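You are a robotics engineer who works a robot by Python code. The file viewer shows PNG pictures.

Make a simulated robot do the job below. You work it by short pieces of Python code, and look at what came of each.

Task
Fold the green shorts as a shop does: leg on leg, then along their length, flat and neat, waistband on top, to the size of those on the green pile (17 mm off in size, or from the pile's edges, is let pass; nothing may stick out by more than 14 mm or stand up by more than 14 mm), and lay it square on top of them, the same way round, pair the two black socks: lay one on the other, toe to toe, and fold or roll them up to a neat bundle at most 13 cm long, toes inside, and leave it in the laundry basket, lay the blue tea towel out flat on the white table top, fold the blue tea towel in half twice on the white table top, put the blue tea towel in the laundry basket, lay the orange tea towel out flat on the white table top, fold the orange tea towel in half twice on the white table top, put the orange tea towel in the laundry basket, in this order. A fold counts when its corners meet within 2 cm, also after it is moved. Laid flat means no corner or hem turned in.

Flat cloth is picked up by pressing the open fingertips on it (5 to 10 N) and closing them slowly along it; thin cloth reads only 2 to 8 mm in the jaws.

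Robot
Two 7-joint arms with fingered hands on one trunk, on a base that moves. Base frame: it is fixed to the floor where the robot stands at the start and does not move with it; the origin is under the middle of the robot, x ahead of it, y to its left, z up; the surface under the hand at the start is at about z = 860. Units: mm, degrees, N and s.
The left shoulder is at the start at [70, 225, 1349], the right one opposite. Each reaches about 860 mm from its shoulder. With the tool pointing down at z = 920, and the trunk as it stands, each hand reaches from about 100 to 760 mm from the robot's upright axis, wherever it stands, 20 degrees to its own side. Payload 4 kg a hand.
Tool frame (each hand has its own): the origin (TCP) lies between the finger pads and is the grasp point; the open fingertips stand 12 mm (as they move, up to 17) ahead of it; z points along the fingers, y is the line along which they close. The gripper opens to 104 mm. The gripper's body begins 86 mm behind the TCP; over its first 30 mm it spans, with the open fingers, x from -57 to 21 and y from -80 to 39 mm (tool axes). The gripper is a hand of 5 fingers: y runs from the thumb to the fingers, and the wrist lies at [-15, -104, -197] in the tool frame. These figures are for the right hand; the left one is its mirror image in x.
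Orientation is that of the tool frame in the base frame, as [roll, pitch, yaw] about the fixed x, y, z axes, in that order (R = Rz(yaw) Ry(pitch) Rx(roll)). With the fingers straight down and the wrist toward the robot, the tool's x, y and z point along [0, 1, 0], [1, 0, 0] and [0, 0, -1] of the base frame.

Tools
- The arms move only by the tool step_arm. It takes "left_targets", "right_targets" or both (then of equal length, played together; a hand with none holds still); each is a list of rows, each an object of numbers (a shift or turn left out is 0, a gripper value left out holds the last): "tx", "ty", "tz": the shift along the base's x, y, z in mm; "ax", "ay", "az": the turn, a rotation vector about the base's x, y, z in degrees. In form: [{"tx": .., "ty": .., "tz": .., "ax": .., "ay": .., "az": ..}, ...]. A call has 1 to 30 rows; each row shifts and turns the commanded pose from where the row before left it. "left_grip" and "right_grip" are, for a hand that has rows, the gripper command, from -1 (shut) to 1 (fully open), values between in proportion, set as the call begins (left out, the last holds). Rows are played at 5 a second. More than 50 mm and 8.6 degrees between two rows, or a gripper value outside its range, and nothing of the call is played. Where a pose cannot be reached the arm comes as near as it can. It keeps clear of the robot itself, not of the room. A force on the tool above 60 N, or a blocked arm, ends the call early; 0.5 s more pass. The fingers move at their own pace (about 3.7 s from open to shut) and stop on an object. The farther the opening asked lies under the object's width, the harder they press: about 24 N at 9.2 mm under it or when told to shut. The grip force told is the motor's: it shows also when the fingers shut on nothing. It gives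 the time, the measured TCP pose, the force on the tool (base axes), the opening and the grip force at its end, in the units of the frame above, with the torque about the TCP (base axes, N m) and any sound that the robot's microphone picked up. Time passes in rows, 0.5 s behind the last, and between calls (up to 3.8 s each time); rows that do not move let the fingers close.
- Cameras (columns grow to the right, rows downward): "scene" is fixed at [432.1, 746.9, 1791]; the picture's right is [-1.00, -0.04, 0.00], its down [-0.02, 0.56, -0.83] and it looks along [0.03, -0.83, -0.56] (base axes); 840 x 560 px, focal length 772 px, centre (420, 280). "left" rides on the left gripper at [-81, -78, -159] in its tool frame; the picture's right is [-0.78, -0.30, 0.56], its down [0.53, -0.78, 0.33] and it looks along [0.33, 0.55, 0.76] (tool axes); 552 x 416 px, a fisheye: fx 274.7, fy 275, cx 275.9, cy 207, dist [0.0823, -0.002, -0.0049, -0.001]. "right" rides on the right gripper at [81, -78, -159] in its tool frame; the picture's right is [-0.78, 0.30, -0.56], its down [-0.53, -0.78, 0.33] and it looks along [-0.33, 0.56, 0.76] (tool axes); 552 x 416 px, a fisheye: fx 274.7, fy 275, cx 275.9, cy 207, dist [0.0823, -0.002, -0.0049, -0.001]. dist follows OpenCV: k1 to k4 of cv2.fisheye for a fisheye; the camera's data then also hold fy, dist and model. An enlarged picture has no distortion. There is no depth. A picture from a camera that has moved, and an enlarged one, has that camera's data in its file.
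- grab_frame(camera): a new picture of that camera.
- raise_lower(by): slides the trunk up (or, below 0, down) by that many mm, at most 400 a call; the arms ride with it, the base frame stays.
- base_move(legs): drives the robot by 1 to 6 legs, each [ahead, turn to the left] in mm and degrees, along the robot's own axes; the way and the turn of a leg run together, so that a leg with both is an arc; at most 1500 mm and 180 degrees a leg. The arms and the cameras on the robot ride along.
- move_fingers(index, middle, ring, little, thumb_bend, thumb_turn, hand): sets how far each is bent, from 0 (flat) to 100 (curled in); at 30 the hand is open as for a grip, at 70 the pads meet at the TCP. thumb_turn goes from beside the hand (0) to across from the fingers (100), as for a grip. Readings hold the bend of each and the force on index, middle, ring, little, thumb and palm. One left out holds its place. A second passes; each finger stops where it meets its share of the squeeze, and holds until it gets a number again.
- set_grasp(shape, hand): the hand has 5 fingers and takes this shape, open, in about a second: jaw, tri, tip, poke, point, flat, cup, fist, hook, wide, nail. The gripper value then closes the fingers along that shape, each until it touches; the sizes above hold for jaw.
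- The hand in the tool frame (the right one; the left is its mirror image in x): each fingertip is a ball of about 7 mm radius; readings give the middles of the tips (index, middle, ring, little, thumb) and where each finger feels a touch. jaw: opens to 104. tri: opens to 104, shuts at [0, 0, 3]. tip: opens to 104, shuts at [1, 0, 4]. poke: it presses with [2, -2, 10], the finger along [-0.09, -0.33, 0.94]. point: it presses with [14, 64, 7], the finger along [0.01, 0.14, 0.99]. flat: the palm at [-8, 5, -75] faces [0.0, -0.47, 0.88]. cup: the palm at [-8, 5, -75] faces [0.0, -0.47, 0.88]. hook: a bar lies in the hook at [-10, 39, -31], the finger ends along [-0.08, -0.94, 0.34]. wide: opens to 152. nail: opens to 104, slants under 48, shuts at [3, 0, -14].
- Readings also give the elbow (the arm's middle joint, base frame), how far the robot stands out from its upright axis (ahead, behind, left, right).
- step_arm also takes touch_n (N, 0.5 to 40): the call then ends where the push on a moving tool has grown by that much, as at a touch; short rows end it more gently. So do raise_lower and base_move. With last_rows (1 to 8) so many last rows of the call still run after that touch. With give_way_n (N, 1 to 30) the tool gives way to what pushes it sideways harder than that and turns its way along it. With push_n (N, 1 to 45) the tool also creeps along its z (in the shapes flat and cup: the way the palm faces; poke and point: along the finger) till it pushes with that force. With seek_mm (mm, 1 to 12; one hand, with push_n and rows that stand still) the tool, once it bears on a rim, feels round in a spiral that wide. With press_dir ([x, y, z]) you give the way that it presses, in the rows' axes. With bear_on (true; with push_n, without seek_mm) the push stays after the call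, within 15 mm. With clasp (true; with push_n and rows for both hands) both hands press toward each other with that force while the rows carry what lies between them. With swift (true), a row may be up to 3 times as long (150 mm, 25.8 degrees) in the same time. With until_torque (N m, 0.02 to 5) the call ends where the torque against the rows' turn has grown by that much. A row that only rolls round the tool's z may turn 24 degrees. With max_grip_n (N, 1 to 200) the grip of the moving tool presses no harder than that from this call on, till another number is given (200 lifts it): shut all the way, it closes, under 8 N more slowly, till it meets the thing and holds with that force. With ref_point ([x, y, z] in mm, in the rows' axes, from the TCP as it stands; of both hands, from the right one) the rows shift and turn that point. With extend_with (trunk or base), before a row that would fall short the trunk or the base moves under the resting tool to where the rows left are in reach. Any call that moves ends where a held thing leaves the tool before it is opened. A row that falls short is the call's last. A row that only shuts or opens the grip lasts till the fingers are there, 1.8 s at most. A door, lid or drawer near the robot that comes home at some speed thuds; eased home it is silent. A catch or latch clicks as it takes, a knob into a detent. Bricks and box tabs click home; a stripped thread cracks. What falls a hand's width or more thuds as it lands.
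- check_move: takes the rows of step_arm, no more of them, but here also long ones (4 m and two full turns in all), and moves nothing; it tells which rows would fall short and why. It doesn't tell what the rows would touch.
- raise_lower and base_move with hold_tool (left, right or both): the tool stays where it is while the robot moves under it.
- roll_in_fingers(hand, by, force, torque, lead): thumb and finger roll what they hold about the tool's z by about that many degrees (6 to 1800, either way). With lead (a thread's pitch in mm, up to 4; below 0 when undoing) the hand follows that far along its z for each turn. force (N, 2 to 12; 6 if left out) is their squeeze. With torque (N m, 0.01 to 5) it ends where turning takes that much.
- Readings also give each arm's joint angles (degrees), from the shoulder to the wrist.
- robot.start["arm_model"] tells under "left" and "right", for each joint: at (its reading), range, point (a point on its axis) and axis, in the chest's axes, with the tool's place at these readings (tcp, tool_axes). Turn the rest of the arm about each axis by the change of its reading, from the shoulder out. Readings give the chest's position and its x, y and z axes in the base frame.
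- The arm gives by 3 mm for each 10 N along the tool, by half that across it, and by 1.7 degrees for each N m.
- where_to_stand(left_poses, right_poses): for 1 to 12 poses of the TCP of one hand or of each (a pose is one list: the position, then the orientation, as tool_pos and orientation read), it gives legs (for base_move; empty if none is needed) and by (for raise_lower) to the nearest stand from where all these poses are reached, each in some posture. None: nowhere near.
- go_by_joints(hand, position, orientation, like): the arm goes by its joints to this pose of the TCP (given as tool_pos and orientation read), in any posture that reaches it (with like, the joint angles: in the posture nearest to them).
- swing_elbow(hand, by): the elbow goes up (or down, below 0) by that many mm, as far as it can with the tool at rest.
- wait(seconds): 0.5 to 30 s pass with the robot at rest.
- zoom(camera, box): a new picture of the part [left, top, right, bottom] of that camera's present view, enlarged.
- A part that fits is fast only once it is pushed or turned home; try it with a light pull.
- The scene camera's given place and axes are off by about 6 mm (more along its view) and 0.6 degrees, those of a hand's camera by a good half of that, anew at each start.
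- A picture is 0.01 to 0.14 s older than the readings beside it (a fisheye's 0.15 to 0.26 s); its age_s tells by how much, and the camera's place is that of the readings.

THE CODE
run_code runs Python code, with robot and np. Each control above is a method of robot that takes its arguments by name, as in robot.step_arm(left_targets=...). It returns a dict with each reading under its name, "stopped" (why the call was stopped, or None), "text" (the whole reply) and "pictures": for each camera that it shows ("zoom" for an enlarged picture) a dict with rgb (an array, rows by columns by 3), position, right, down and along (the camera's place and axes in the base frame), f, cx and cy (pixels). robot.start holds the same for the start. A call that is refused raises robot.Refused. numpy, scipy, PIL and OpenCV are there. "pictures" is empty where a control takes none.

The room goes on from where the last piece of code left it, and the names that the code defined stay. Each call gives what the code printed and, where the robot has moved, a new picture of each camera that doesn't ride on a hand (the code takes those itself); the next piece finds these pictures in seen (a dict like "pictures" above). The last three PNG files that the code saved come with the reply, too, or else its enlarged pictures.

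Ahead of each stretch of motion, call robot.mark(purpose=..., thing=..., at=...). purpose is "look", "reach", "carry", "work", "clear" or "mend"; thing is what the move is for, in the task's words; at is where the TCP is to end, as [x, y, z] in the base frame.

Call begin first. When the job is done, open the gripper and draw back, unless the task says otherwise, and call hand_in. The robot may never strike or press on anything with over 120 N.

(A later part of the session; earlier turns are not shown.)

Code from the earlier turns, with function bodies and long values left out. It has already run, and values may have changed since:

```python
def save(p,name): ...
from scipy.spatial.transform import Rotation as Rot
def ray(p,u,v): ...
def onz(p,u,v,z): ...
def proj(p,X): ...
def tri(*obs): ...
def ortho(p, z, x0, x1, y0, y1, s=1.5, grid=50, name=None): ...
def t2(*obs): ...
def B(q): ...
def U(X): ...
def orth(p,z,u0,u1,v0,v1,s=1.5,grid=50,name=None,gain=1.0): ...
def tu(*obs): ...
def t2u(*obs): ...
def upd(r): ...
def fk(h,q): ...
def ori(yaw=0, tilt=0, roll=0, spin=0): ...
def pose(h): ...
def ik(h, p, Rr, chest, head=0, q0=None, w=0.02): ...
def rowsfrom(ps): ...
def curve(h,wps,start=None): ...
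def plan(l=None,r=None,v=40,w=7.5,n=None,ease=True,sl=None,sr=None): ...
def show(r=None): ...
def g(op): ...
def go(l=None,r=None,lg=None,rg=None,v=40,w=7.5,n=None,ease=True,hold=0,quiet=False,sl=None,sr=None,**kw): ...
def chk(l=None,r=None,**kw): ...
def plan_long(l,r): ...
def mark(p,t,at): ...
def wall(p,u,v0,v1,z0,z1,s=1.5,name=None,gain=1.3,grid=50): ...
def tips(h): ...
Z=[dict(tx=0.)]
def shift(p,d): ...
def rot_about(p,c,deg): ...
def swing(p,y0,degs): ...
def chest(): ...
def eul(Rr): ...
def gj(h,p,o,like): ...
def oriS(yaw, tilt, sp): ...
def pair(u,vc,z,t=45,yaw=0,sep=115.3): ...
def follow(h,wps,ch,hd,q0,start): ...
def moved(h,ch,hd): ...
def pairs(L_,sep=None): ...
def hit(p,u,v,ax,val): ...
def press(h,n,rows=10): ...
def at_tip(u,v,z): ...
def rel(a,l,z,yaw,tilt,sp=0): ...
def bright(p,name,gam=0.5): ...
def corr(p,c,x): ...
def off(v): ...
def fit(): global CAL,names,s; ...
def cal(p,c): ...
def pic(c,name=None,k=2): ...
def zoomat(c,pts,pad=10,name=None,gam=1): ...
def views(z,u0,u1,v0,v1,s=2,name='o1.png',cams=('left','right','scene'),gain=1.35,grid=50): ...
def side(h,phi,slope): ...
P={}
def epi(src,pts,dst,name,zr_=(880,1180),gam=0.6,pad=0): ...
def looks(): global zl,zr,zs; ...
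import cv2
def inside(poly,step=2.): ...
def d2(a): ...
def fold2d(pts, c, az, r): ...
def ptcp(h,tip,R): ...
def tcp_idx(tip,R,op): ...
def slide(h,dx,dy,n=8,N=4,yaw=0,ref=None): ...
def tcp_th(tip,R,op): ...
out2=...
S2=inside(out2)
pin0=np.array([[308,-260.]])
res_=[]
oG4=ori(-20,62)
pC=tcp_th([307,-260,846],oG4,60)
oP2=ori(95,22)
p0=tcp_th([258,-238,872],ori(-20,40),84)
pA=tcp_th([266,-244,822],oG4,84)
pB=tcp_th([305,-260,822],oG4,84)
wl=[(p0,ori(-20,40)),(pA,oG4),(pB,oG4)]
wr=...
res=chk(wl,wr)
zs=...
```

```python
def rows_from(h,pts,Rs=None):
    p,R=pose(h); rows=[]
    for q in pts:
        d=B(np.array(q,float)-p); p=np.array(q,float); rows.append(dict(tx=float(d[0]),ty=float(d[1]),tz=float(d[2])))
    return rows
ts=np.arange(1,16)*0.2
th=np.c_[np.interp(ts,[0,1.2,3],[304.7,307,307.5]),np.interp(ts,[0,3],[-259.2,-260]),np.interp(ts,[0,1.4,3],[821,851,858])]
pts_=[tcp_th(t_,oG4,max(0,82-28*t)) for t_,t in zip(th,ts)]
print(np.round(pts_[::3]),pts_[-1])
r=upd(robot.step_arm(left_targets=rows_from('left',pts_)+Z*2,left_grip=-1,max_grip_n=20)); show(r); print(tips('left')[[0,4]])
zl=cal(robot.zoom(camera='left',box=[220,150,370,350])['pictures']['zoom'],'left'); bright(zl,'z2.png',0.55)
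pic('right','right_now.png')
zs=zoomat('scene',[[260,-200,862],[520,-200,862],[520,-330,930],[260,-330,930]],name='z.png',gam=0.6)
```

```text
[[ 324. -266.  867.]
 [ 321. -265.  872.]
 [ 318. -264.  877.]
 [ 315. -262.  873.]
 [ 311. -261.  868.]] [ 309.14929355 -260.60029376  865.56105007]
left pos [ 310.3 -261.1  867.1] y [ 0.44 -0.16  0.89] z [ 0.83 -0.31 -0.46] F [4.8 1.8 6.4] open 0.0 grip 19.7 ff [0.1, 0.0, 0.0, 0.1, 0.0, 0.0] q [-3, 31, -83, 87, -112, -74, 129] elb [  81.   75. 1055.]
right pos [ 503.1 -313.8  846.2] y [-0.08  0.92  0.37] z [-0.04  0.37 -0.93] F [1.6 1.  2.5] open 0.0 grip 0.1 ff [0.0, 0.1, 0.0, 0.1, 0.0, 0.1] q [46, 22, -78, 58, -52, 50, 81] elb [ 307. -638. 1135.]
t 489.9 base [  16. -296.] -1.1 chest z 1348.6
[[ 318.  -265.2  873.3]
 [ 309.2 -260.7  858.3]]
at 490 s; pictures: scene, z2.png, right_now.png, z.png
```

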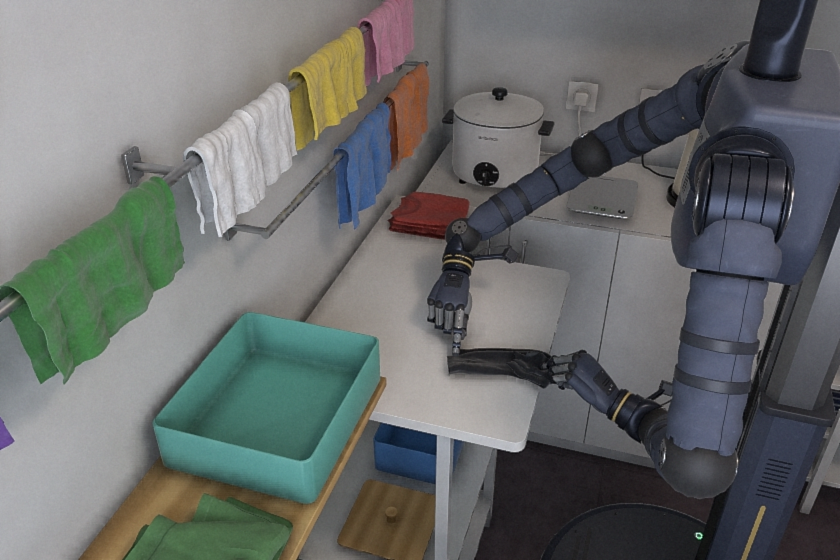

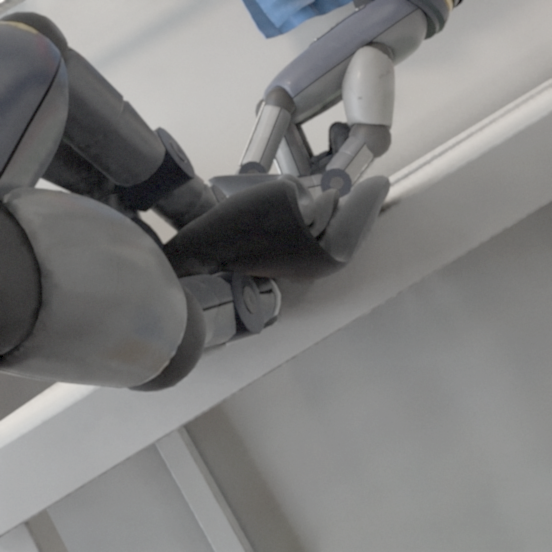

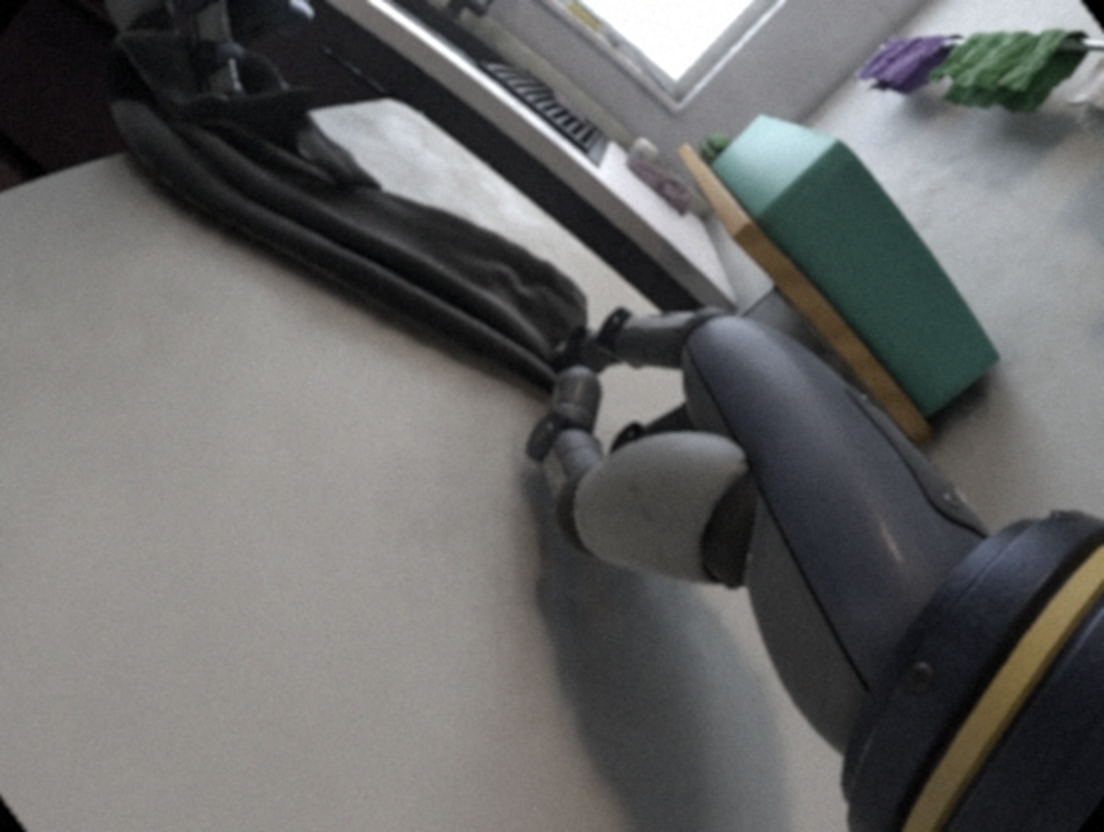

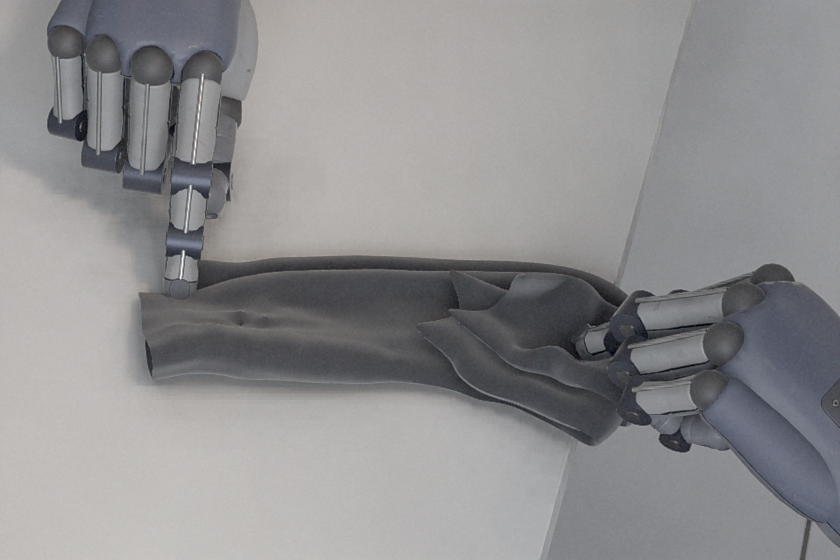

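```python
axc=np.array([np.cos(np.radians(100)),np.sin(np.radians(100)),0])
def rc(a): return Rot.from_rotvec(axc*np.radians(a)).as_matrix()@oG4
print(rc(98)[:,2].round(2))
wl=[([313,-260.5,886],rc(5)),([322,-259,906],rc(16)),([347,-256,936],rc(42)),([392,-248,949],rc(72)),([434,-240,938],rc(90))]
res=chk(wl,None)
if 'every row' in res['text']:
    mark('work','two black socks',[466,-233,906])
    go(wl,None,v=10,w=6,hold=1)
    pic('right','right_now.png'); pic('left','left_now.png')
    zs=zoomat('scene',[[320,-200,862],[520,-200,862],[520,-330,950],[320,-330,950]],name='z.png',gam=0.6)
```

```text
[-0.49 -0.53 -0.69]
every row is in reach
left fingertips at the last pose, as now bent (base frame): [[359.0, -352.0, 930.0], [380.0, -317.0, 975.0], [382.0, -298.0, 974.0], [386.0, -287.0, 973.0], [345.0, -346.0, 937.0]]
left pos [ 434.2 -239.6  936.7] y [ 0.91 -0.08 -0.41] z [-0.39 -0.52 -0.76] F [-1.1 -0.7  0.6] open 0.0 grip 19.9 ff [0.0, 0.1, 0.1, 0.0, 0.0, 0.0] q [38, 46, -68, 111, 53, -54, 72] elb [ 249.  144. 1159.]
right pos [ 503.4 -313.7  846.1] y [-0.08  0.92  0.37] z [-0.04  0.37 -0.93] F [1.9 1.  2. ] open 96.0 grip 0.0 ff [0.0, 0.1, 0.1, 0.1, 0.0, 0.0] q [46, 23, -78, 58, -52, 50, 81] elb [ 307. -638. 1134.]
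t 494.8 base [  16. -296.] -1.1 chest z 1347.9
at 495 s; pictures: scene, right_now.png, left_now.png, z.png
```

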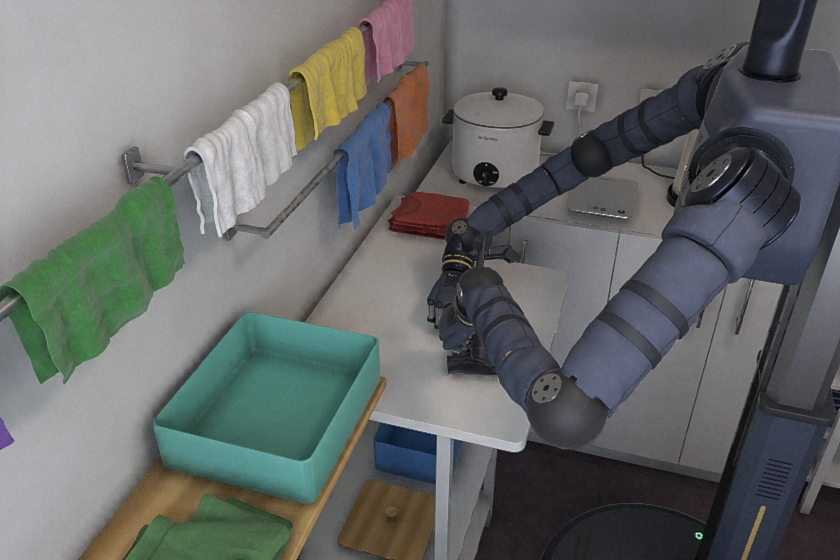

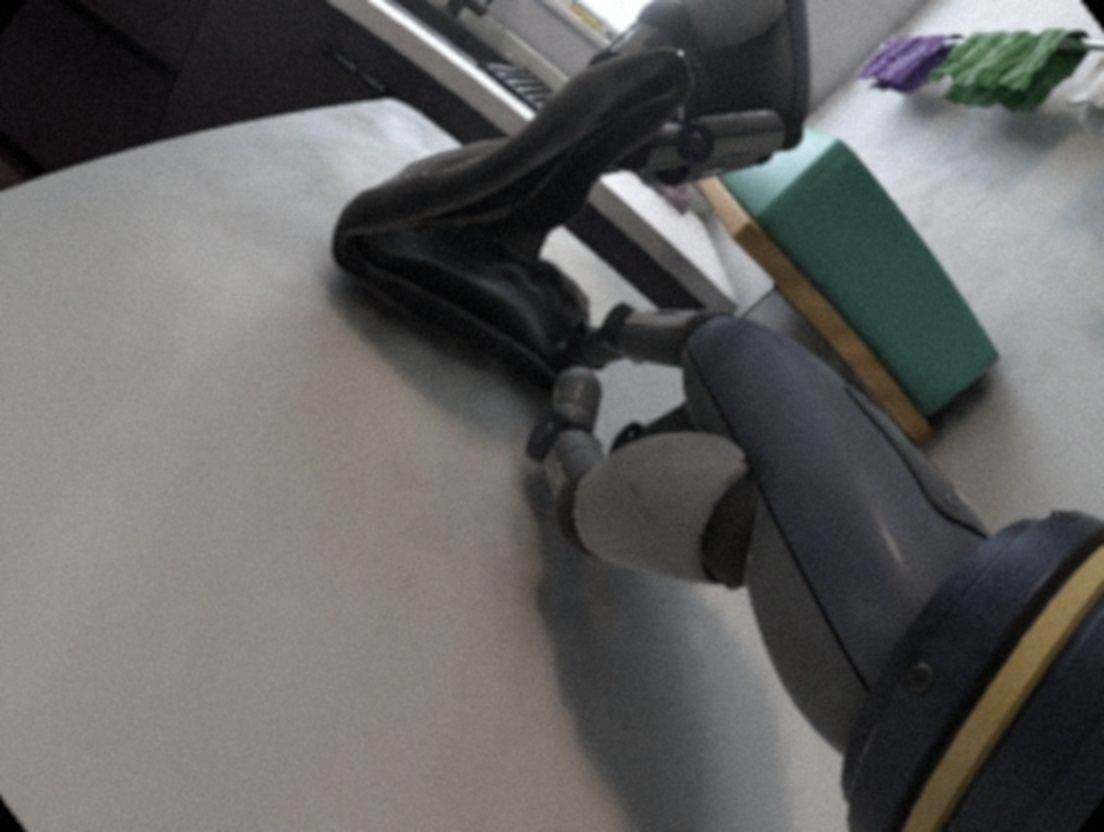

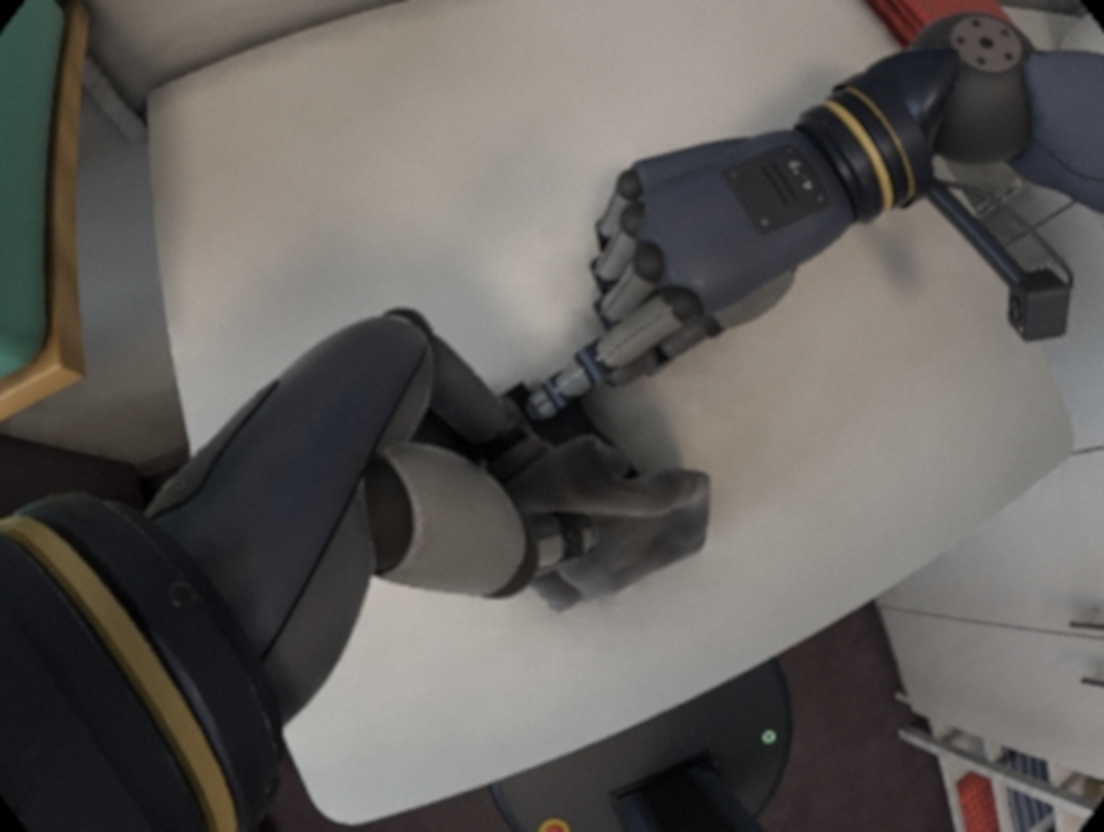

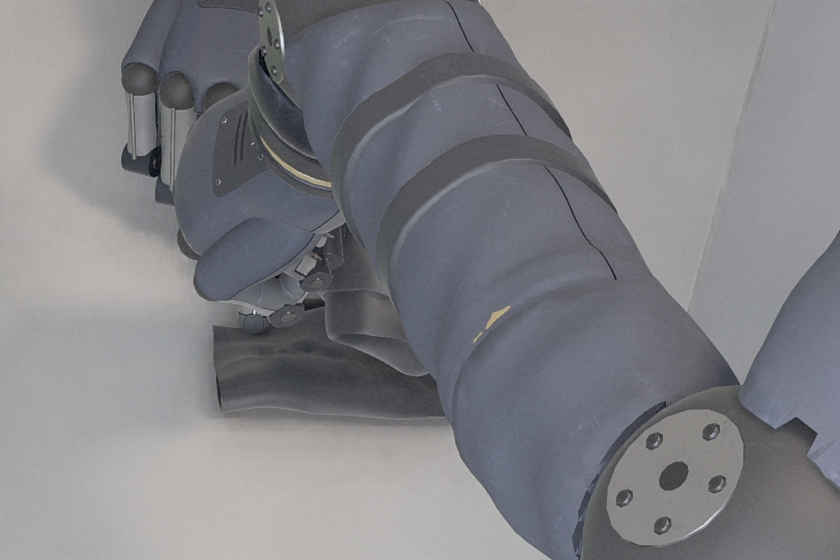

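```python
P['left']=pic('left'); P['right']=pic('right')
print('heel end',t2u((P['left'],703,545),(P['right'],334,252)))
print('instep end',U(onz(P['left'],280,305,870)).round())
print('sole apex',t2u((P['left'],585,435),(P['right'],688,55)))
zr=cal(robot.zoom(camera='right',box=[150,10,370,210])['pictures']['zoom'],'right'); bright(zr,'z3.png',0.45)
zl=cal(robot.zoom(camera='left',box=[230,180,370,320])['pictures']['zoom'],'left'); bright(zl,'z2.png',0.5)
wl=[([455,-236,921],rc(96)),([466,-233,907],rc(100))]
res=chk(wl,None)
```

```text
heel end (array([ 396.3, -303.3,  874. ]), [2.5, 2.5])
instep end [ 392. -229.  870.]
sole apex (array([ 448.9, -248.6,  982.3]), [4.8, 4.8])
every row is in reach
left fingertips at the last pose, as now bent (base frame): [[389.0, -354.0, 900.0], [421.0, -318.0, 943.0], [425.0, -301.0, 941.0], [427.0, -289.0, 939.0], [377.0, -348.0, 909.0]]
at 495 s; pictures: scene, z3.png, z2.png
```

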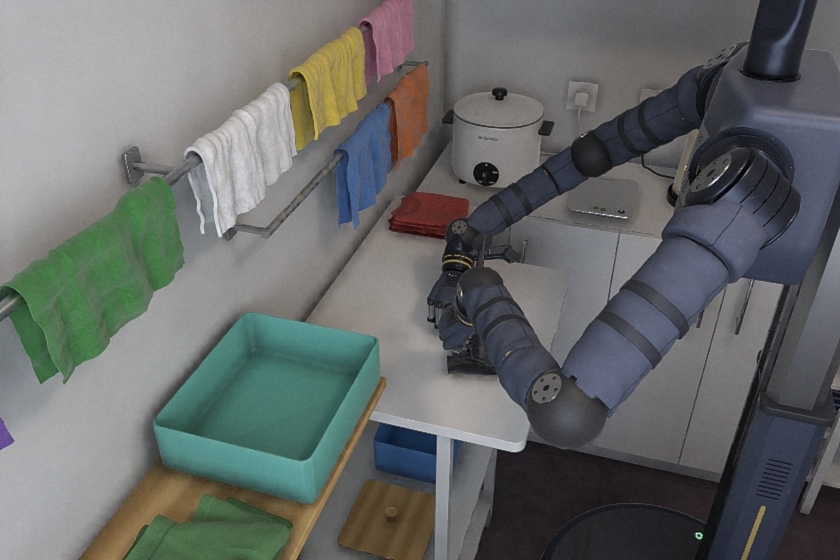

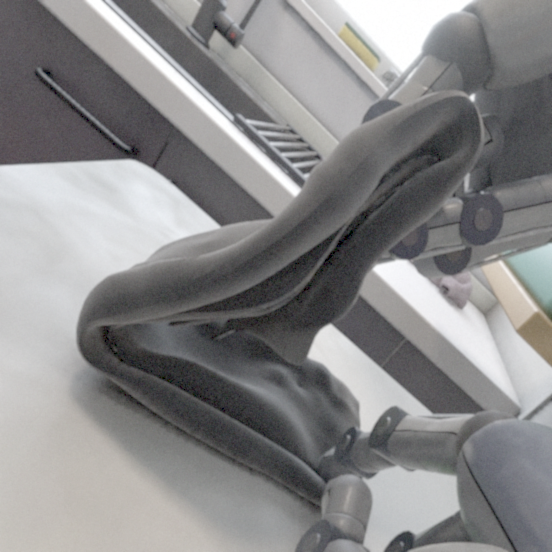

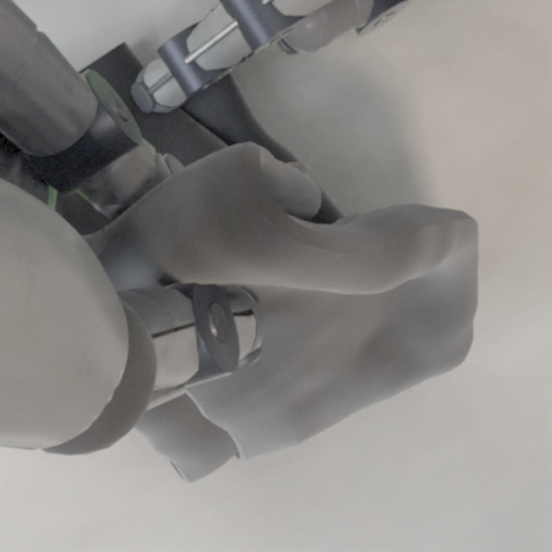

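```python
pr=pose('right')[0]
go([([457,-232,922],rc(96))],None,v=8,quiet=True)
wr=[(pr+[3,-8,14],oP2),(pr+[8,-70,40],oP2)]
wl=[([459,-231.5,919],rc(97)),([467,-229,904],rc(101))]
res=chk(wl,wr)
if 'every row' in res['text']:
    go(wl,wr,v=12,hold=1)
    pic('right','right_now.png'); pic('left','left_now.png')
    zs=zoomat('scene',[[320,-200,862],[520,-200,862],[520,-330,950],[320,-330,950]],name='z.png',gam=0.6)
    print(tips('left'))
```

```text
every row is in reach
left fingertips at the last pose, as now bent (base frame): [[391.0, -351.0, 896.0], [424.0, -315.0, 939.0], [428.0, -297.0, 938.0], [429.0, -285.0, 935.0], [379.0, -344.0, 906.0]]
right fingertips at the last pose, as now bent (base frame): [[387.0, -447.0, 909.0], [395.0, -536.0, 936.0], [409.0, -543.0, 940.0], [420.0, -547.0, 944.0], [377.0, -485.0, 923.0]]
left pos [ 466.9 -229.2  903.3] y [ 0.82 -0.09 -0.57] z [-0.52 -0.54 -0.66] F [-0.9  1.   1.4] open 0.0 grip 19.9 ff [0.1, 0.0, 0.1, 0.0, 0.0, 0.0] q [41, 40, -68, 93, 71, -56, 58] elb [ 270.  119. 1152.]
right pos [ 511.8 -383.7  885.9] y [-0.08  0.92  0.38] z [-0.03  0.38 -0.93] F [0.6 1.3 1.2] open 0.0 grip 0.1 ff [0.0, 0.1, 0.1, 0.0, 0.0, 0.0] q [48, 33, -77, 66, -51, 54, 82] elb [ 296. -693. 1160.]
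t 498.9 base [  16. -296.] -1.1 chest z 1347.9
[[ 471.3 -233.9  896.9]
 [ 493.7 -190.8  938.7]
 [ 491.6 -172.7  936.8]
 [ 491.5 -160.3  934.4]
 [ 457.8 -230.7  906.1]]
at 500 s; pictures: scene, right_now.png, left_now.png, z.png
```

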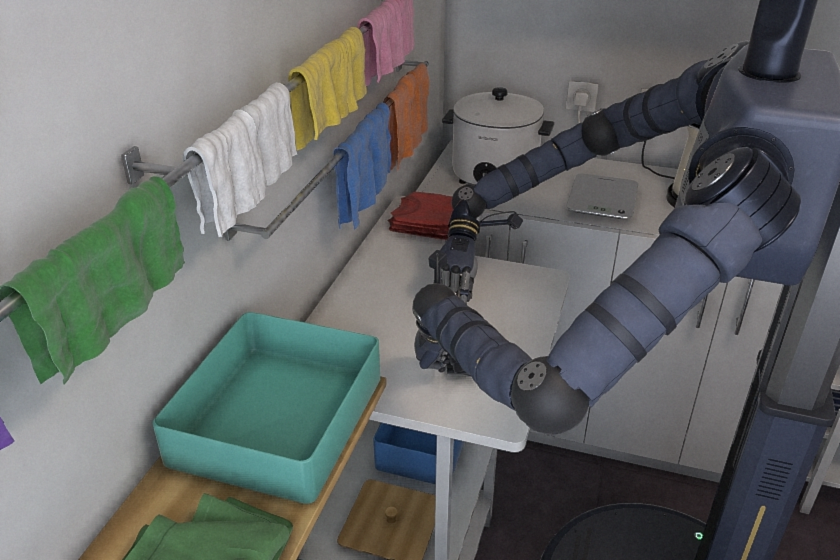

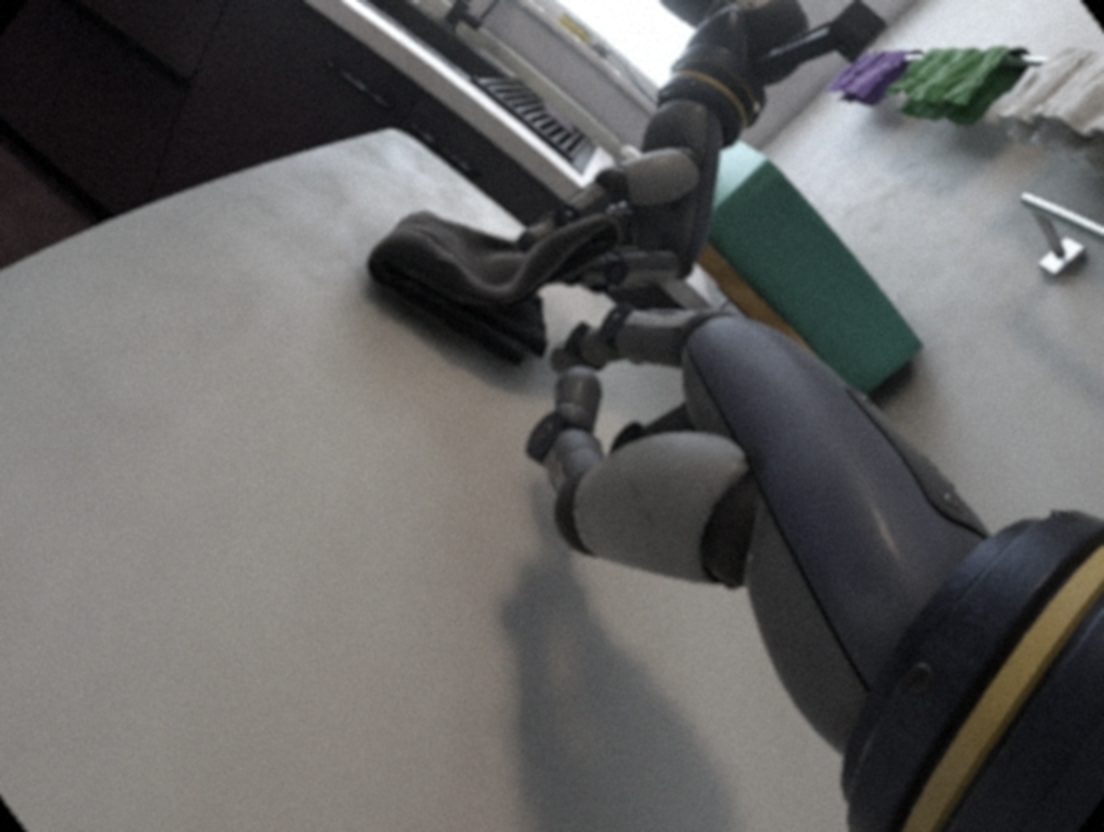

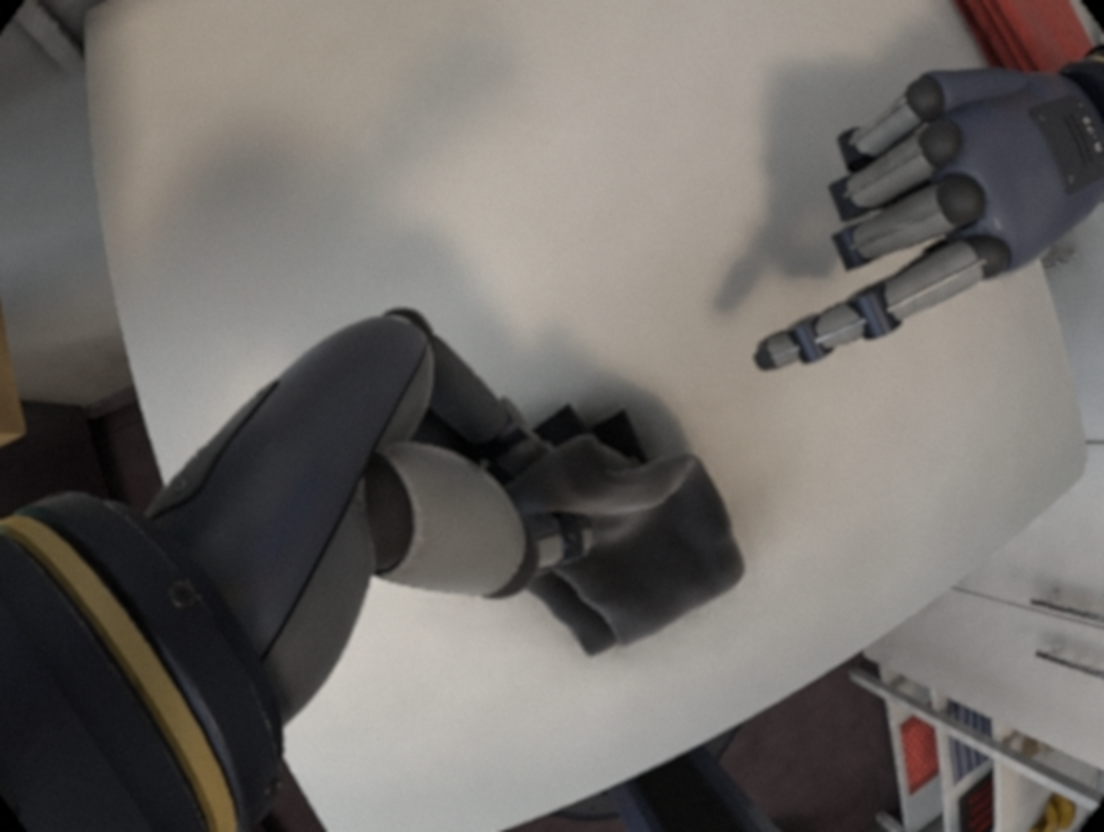

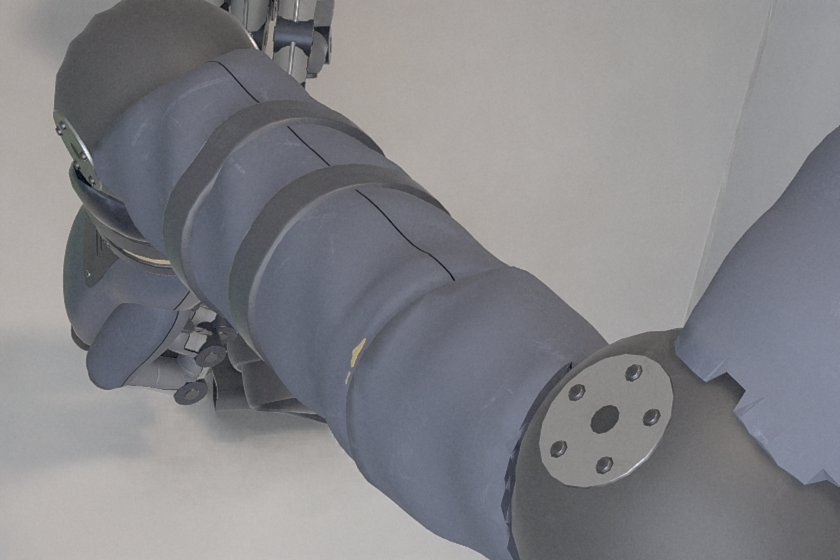

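```python
oT=oriS(4,0,-12); print(oT[:,2].round(2))
pT=tcp_th([462,-236,886],oT,46); print(pT)
wl=[([477,-230,907],rc(92)),([486,-232,903],oriS(2,-10,-20)),(pT,oT)]
res=chk(wl,None)
if 'every row' in res['text']:
    go(wl,None,lg=g(46),n=11,hold=1)
    print(tips('left'))
    pic('right','right_now.png'); pic('left','left_now.png')
    zs=zoomat('scene',[[320,-200,862],[520,-200,862],[520,-330,950],[320,-330,950]],name='z.png',gam=0.6)
```

```text
[ 0.01 -0.21 -0.98]
[ 492.39669716 -233.45761709  887.9562952 ]
every row is in reach
left fingertips at the last pose, as now bent (base frame): [[419.0, -360.0, 884.0], [414.0, -336.0, 943.0], [415.0, -318.0, 948.0], [417.0, -306.0, 949.0], [403.0, -356.0, 884.0]]
left pos [ 491.7 -234.   888.3] y [1.   0.07 0.  ] z [ 0.02 -0.21 -0.98] F [-0.1  0.9  2.2] open 48.0 grip 0.2 ff [0.0, 0.0, 0.1, 0.1, 0.1, 0.1] q [34, 35, -73, 107, 8, -66, 85] elb [ 254.   94. 1118.]
right pos [ 511.8 -383.7  885.7] y [-0.08  0.92  0.38] z [-0.03  0.38 -0.93] F [0.3 1.4 0.9] open 0.0 grip 0.0 ff [0.0, 0.1, 0.0, 0.0, 0.1, 0.1] q [48, 33, -77, 66, -51, 54, 82] elb [ 296. -693. 1161.]
t 506.6 base [  16. -296.] -1.1 chest z 1348.5
[[ 522.3 -232.7  884.9]
 [ 486.1 -216.7  932. ]
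 [ 481.9 -198.5  937.1]
 [ 480.2 -186.1  941.2]
 [ 461.1 -236.8  885.3]]
at 507 s; pictures: scene, right_now.png, left_now.png, z.png
```

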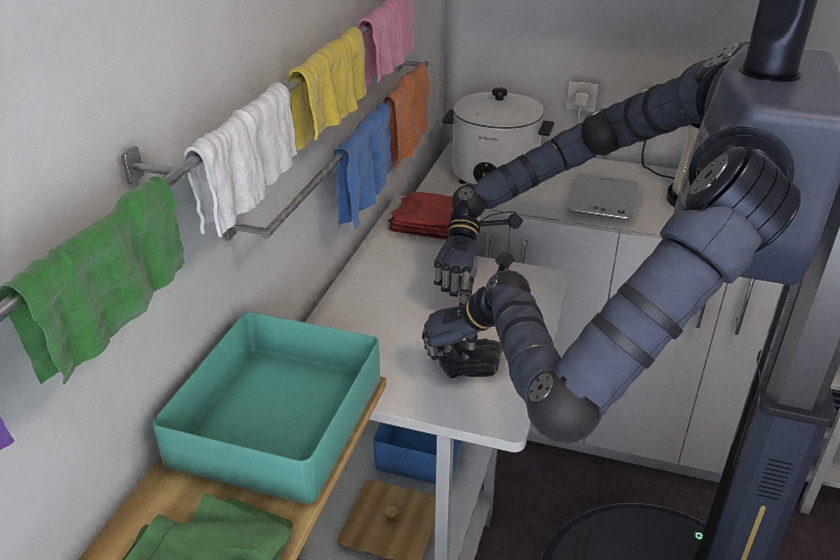

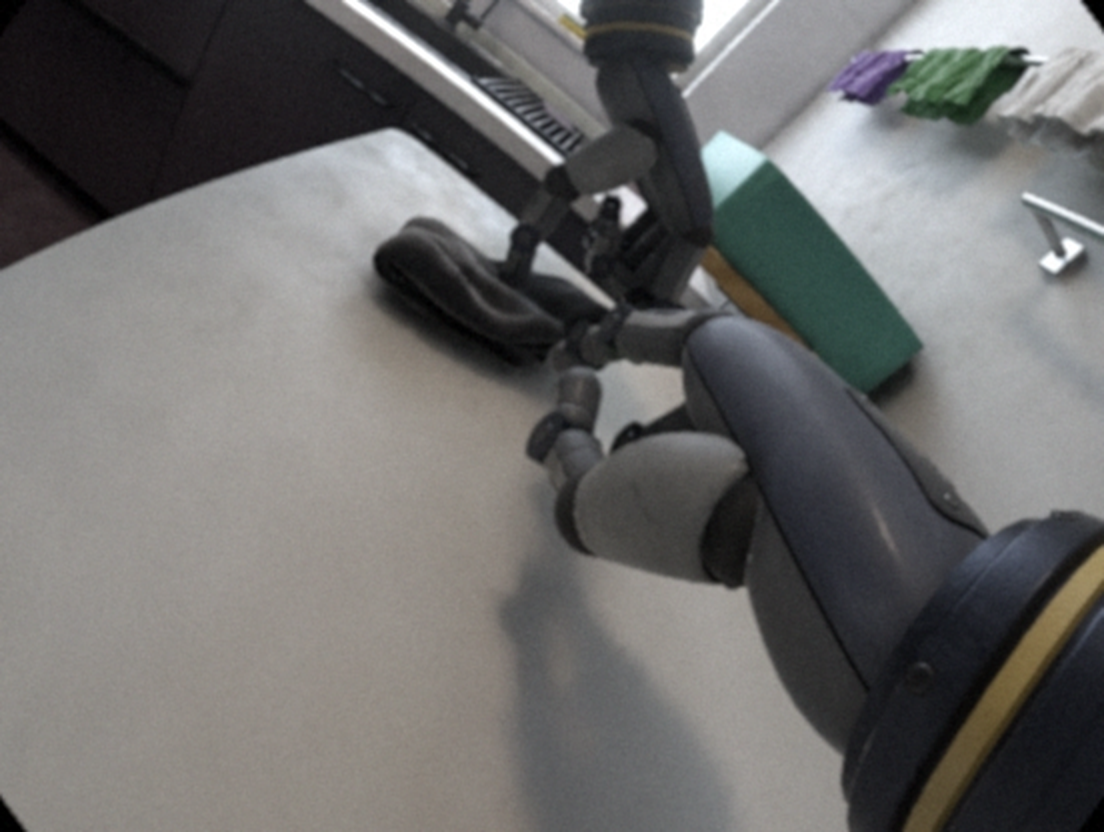

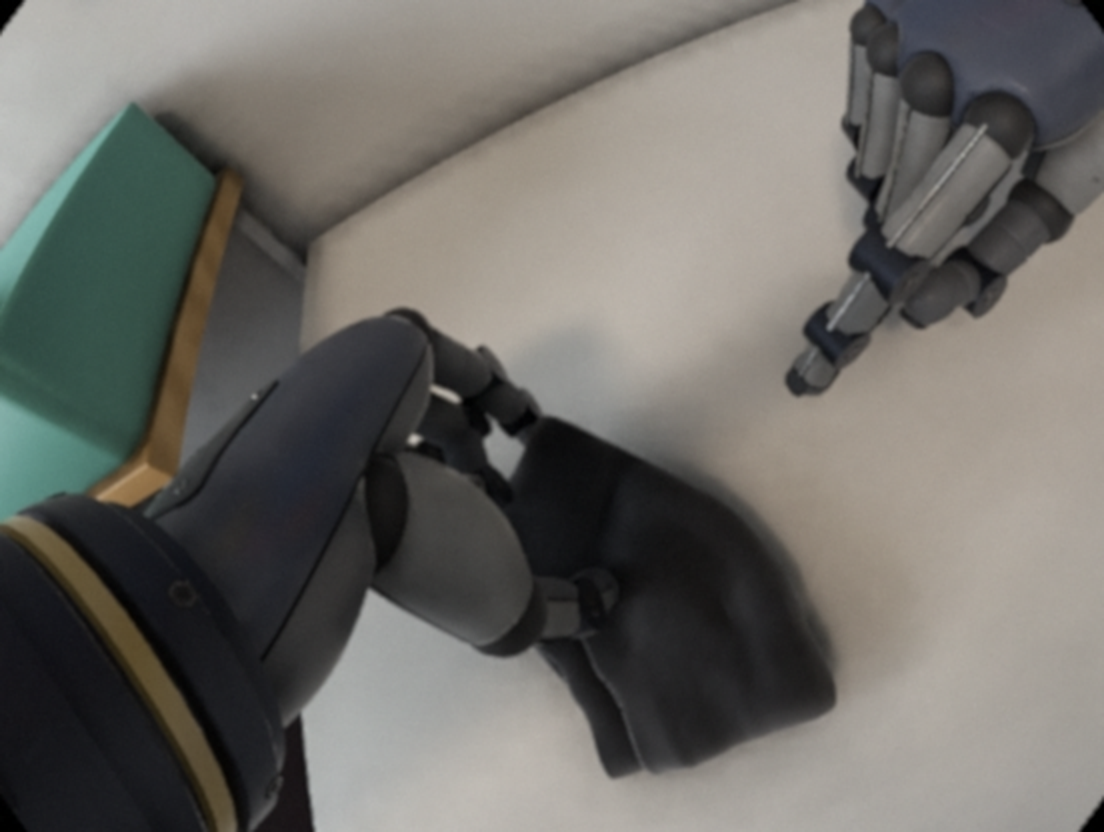

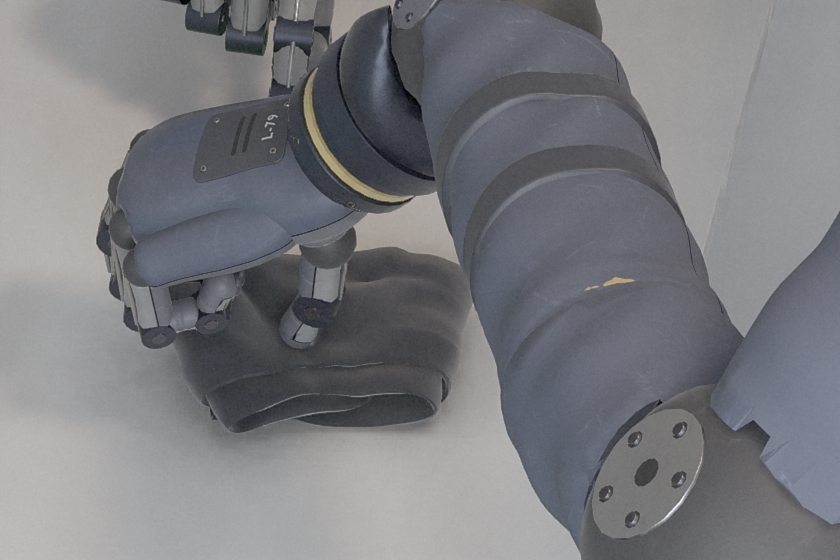

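```python
oT2=oriS(16,2,-12)
pT2=tcp_th([461,-237,882],oT2,74)
res=chk([(pT2,oT2),(pT2+[-5,5,75],oriS(10,2,-8))],None)
if 'every row' in res['text']:
    go([(pT2,oT2)],None,lg=g(74),n=5,hold=1,quiet=True)
    zl=cal(robot.zoom(camera='left',box=[220,170,440,400])['pictures']['zoom'],'left'); bright(zl,'z2.png',0.5)
    mark('clear','two black socks',pT2+[-5,5,75])
    go([(pT2+[-5,5,75],oriS(10,2,-8))],None,v=14,hold=1)
    zs=zoomat('scene',[[370,-200,862],[520,-200,862],[520,-320,920],[370,-320,920]],name='z.png',gam=0.6)
    views(884,360,560,-340,-160,s=3,name='o1.png',gain=1.8,cams=('left','right','scene'))
```

```text
every row is in reach
left fingertips at the last pose, as now bent (base frame): [[453.0, -348.0, 959.0], [418.0, -330.0, 1006.0], [417.0, -311.0, 1012.0], [417.0, -300.0, 1017.0], [391.0, -342.0, 957.0]]
left pos [ 498.5 -219.1  960.1] y [0.98 0.17 0.03] z [ 0.06 -0.13 -0.99] F [ 0.7 -0.8 -0.3] open 73.1 grip 0.0 ff [0.1, 0.1, 0.0, 0.1, 0.0, 0.1] q [39, 35, -70, 116, 10, -83, 85] elb [ 273.   93. 1132.]
right pos [ 511.8 -383.5  885.7] y [-0.08  0.92  0.38] z [-0.03  0.38 -0.93] F [0.5 1.4 1. ] open 0.0 grip 0.1 ff [0.0, 0.1, 0.0, 0.0, 0.1, 0.0] q [48, 33, -77, 66, -51, 54, 82] elb [ 296. -693. 1160.]
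t 510.3 base [  16. -296.] -1.1 chest z 1347.9
at 510 s; pictures: scene, z2.png, z.png, o1.png
```

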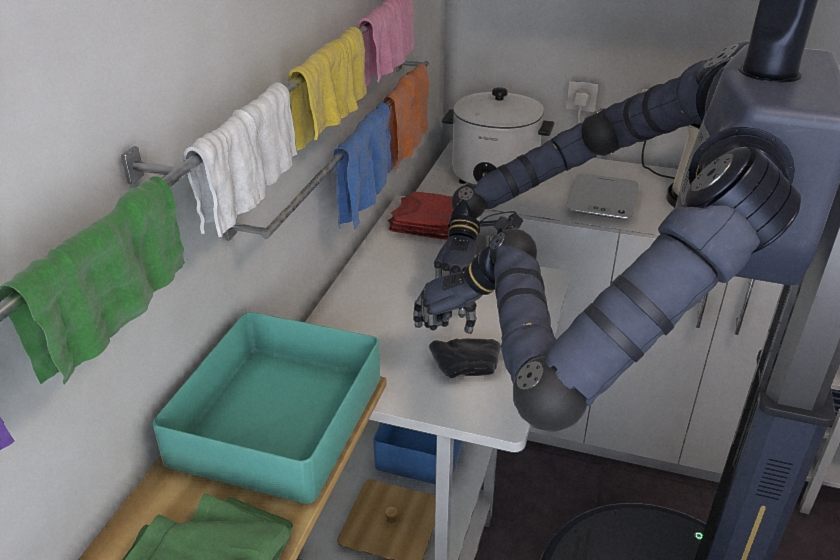

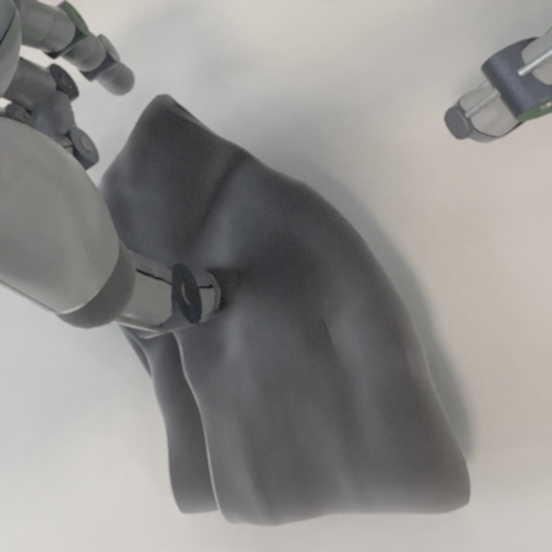

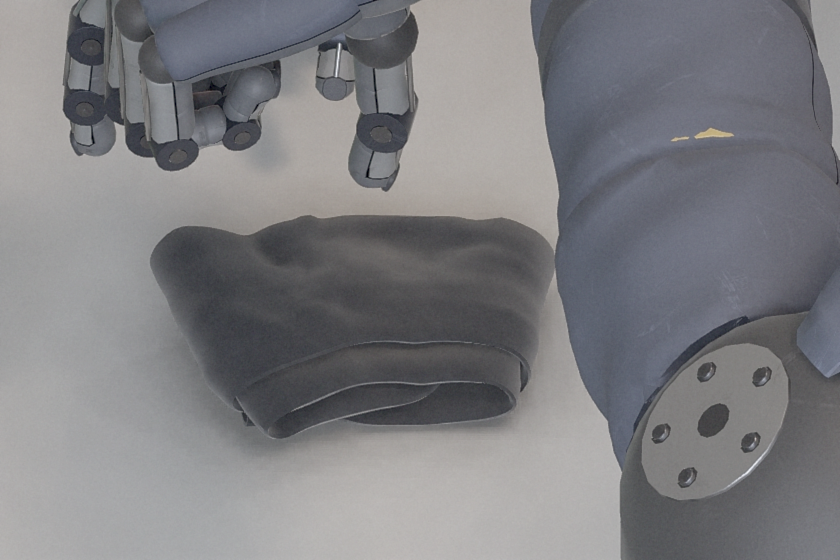

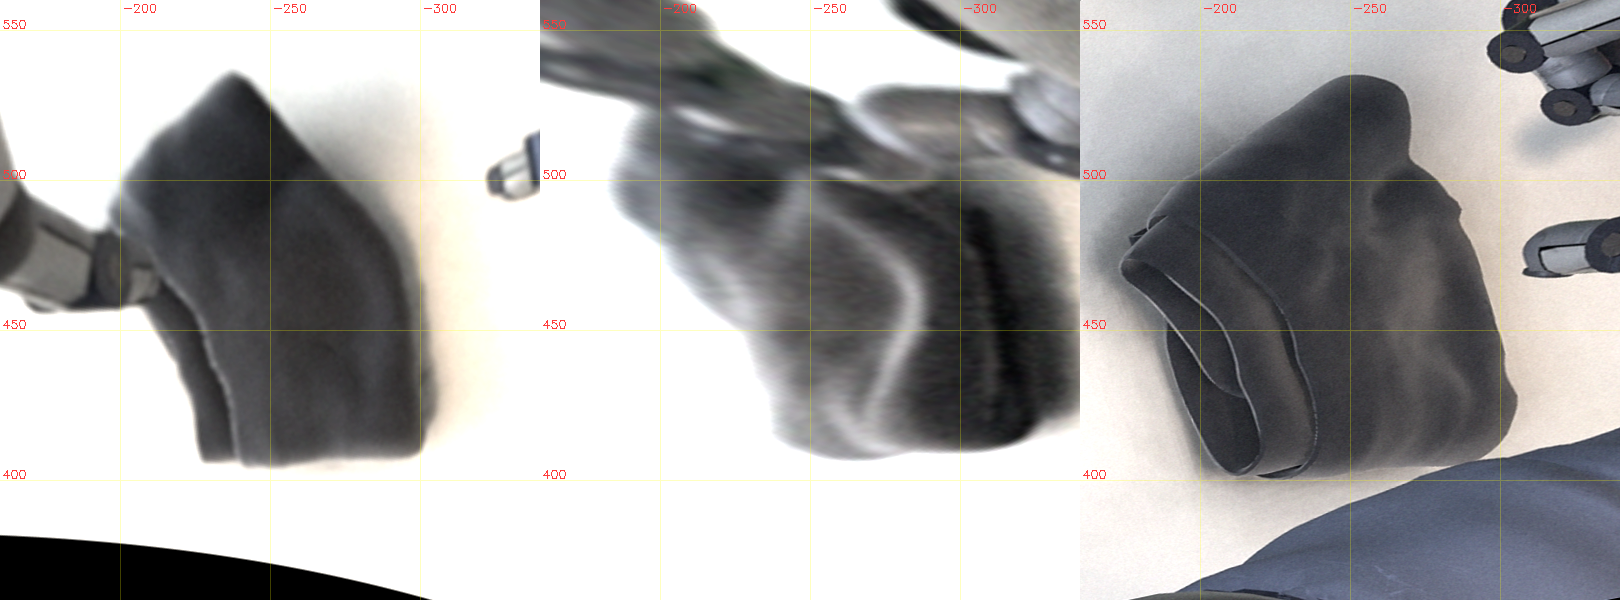

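```python
zl=zoomat('left',[[395,-180,880],[545,-180,880],[545,-315,880],[395,-315,880]],pad=0,name='z2.png',gam=0.5)
zr=zoomat('right',[[395,-200,862],[545,-200,910],[545,-315,862],[395,-315,910]],pad=0,name='z3.png',gam=0.45)
zs=zoomat('scene',[[390,-200,862],[540,-200,862],[540,-320,920],[390,-320,920]],name='z.png',gam=0.6)
```

```text
at 510 s; pictures: z2.png, z3.png, z.png
```

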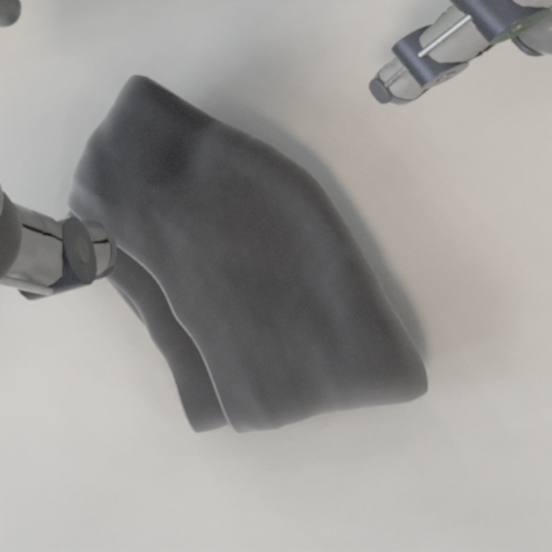

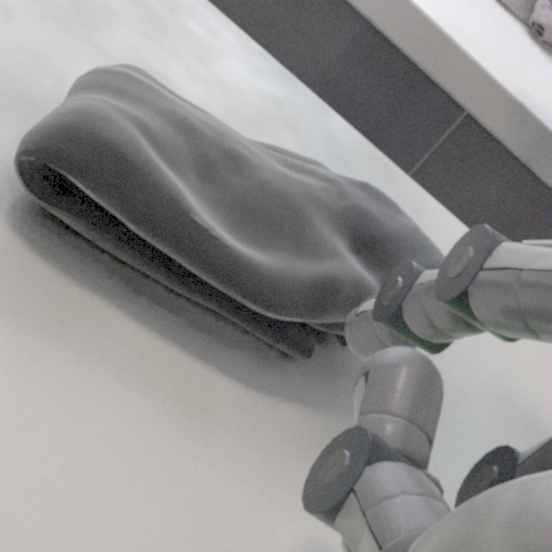

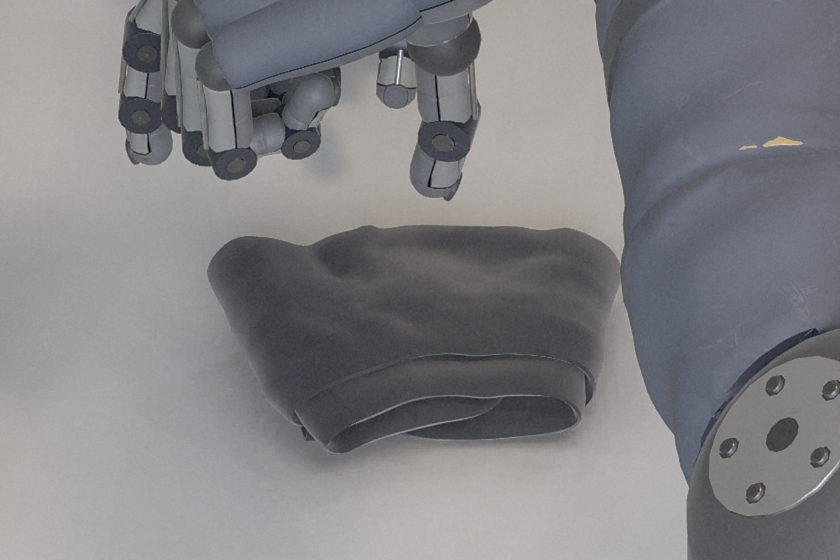

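```python
print('apex',tu((zl,135,75),(zs,208,268)))
print('crease heel',tu((zl,424,392),(zr,17,165)))
print('crease instep up',tu((zl,196,431),(zs,583,412)),'low',tu((zl,238,431),(zs,596,385)))
print('instep apex low',tu((zl,73,190),(zs,294,412)))
print('instep apex up',U(onz(zs,335,452,872)).round(),'cuffL',U(onz(zs,305,440,865)).round())
print('cuff lowR',U(onz(zr,310,357,864)).round(),'cuff upR',U(onz(zr,346,343,868)).round())
print('heel',tu((zl,315,178),(zr,265,312)))
```

```text
apex (array([ 532.1, -240.1,  891.1]), [0.1, 0.1])
crease heel (array([ 409. , -299.6,  871.8]), [1.4, 1.4])
crease instep up (array([ 403.9, -226.2,  875.1]), [0.7, 0.7]) low (array([ 402.8, -240.4,  875.1]), [0.5, 0.5])
instep apex low (array([ 492.9, -197.4,  876.5]), [2.5, 2.5])
instep apex up [ 474. -187.  872.] cuffL [ 487. -198.  865.]
cuff lowR [ 499. -272.  864.] cuff upR [ 507. -259.  868.]
heel (array([ 477. , -293.2,  878.1]), [0.9, 0.9])
at 510 s; pictures: none, as the robot has not moved
```

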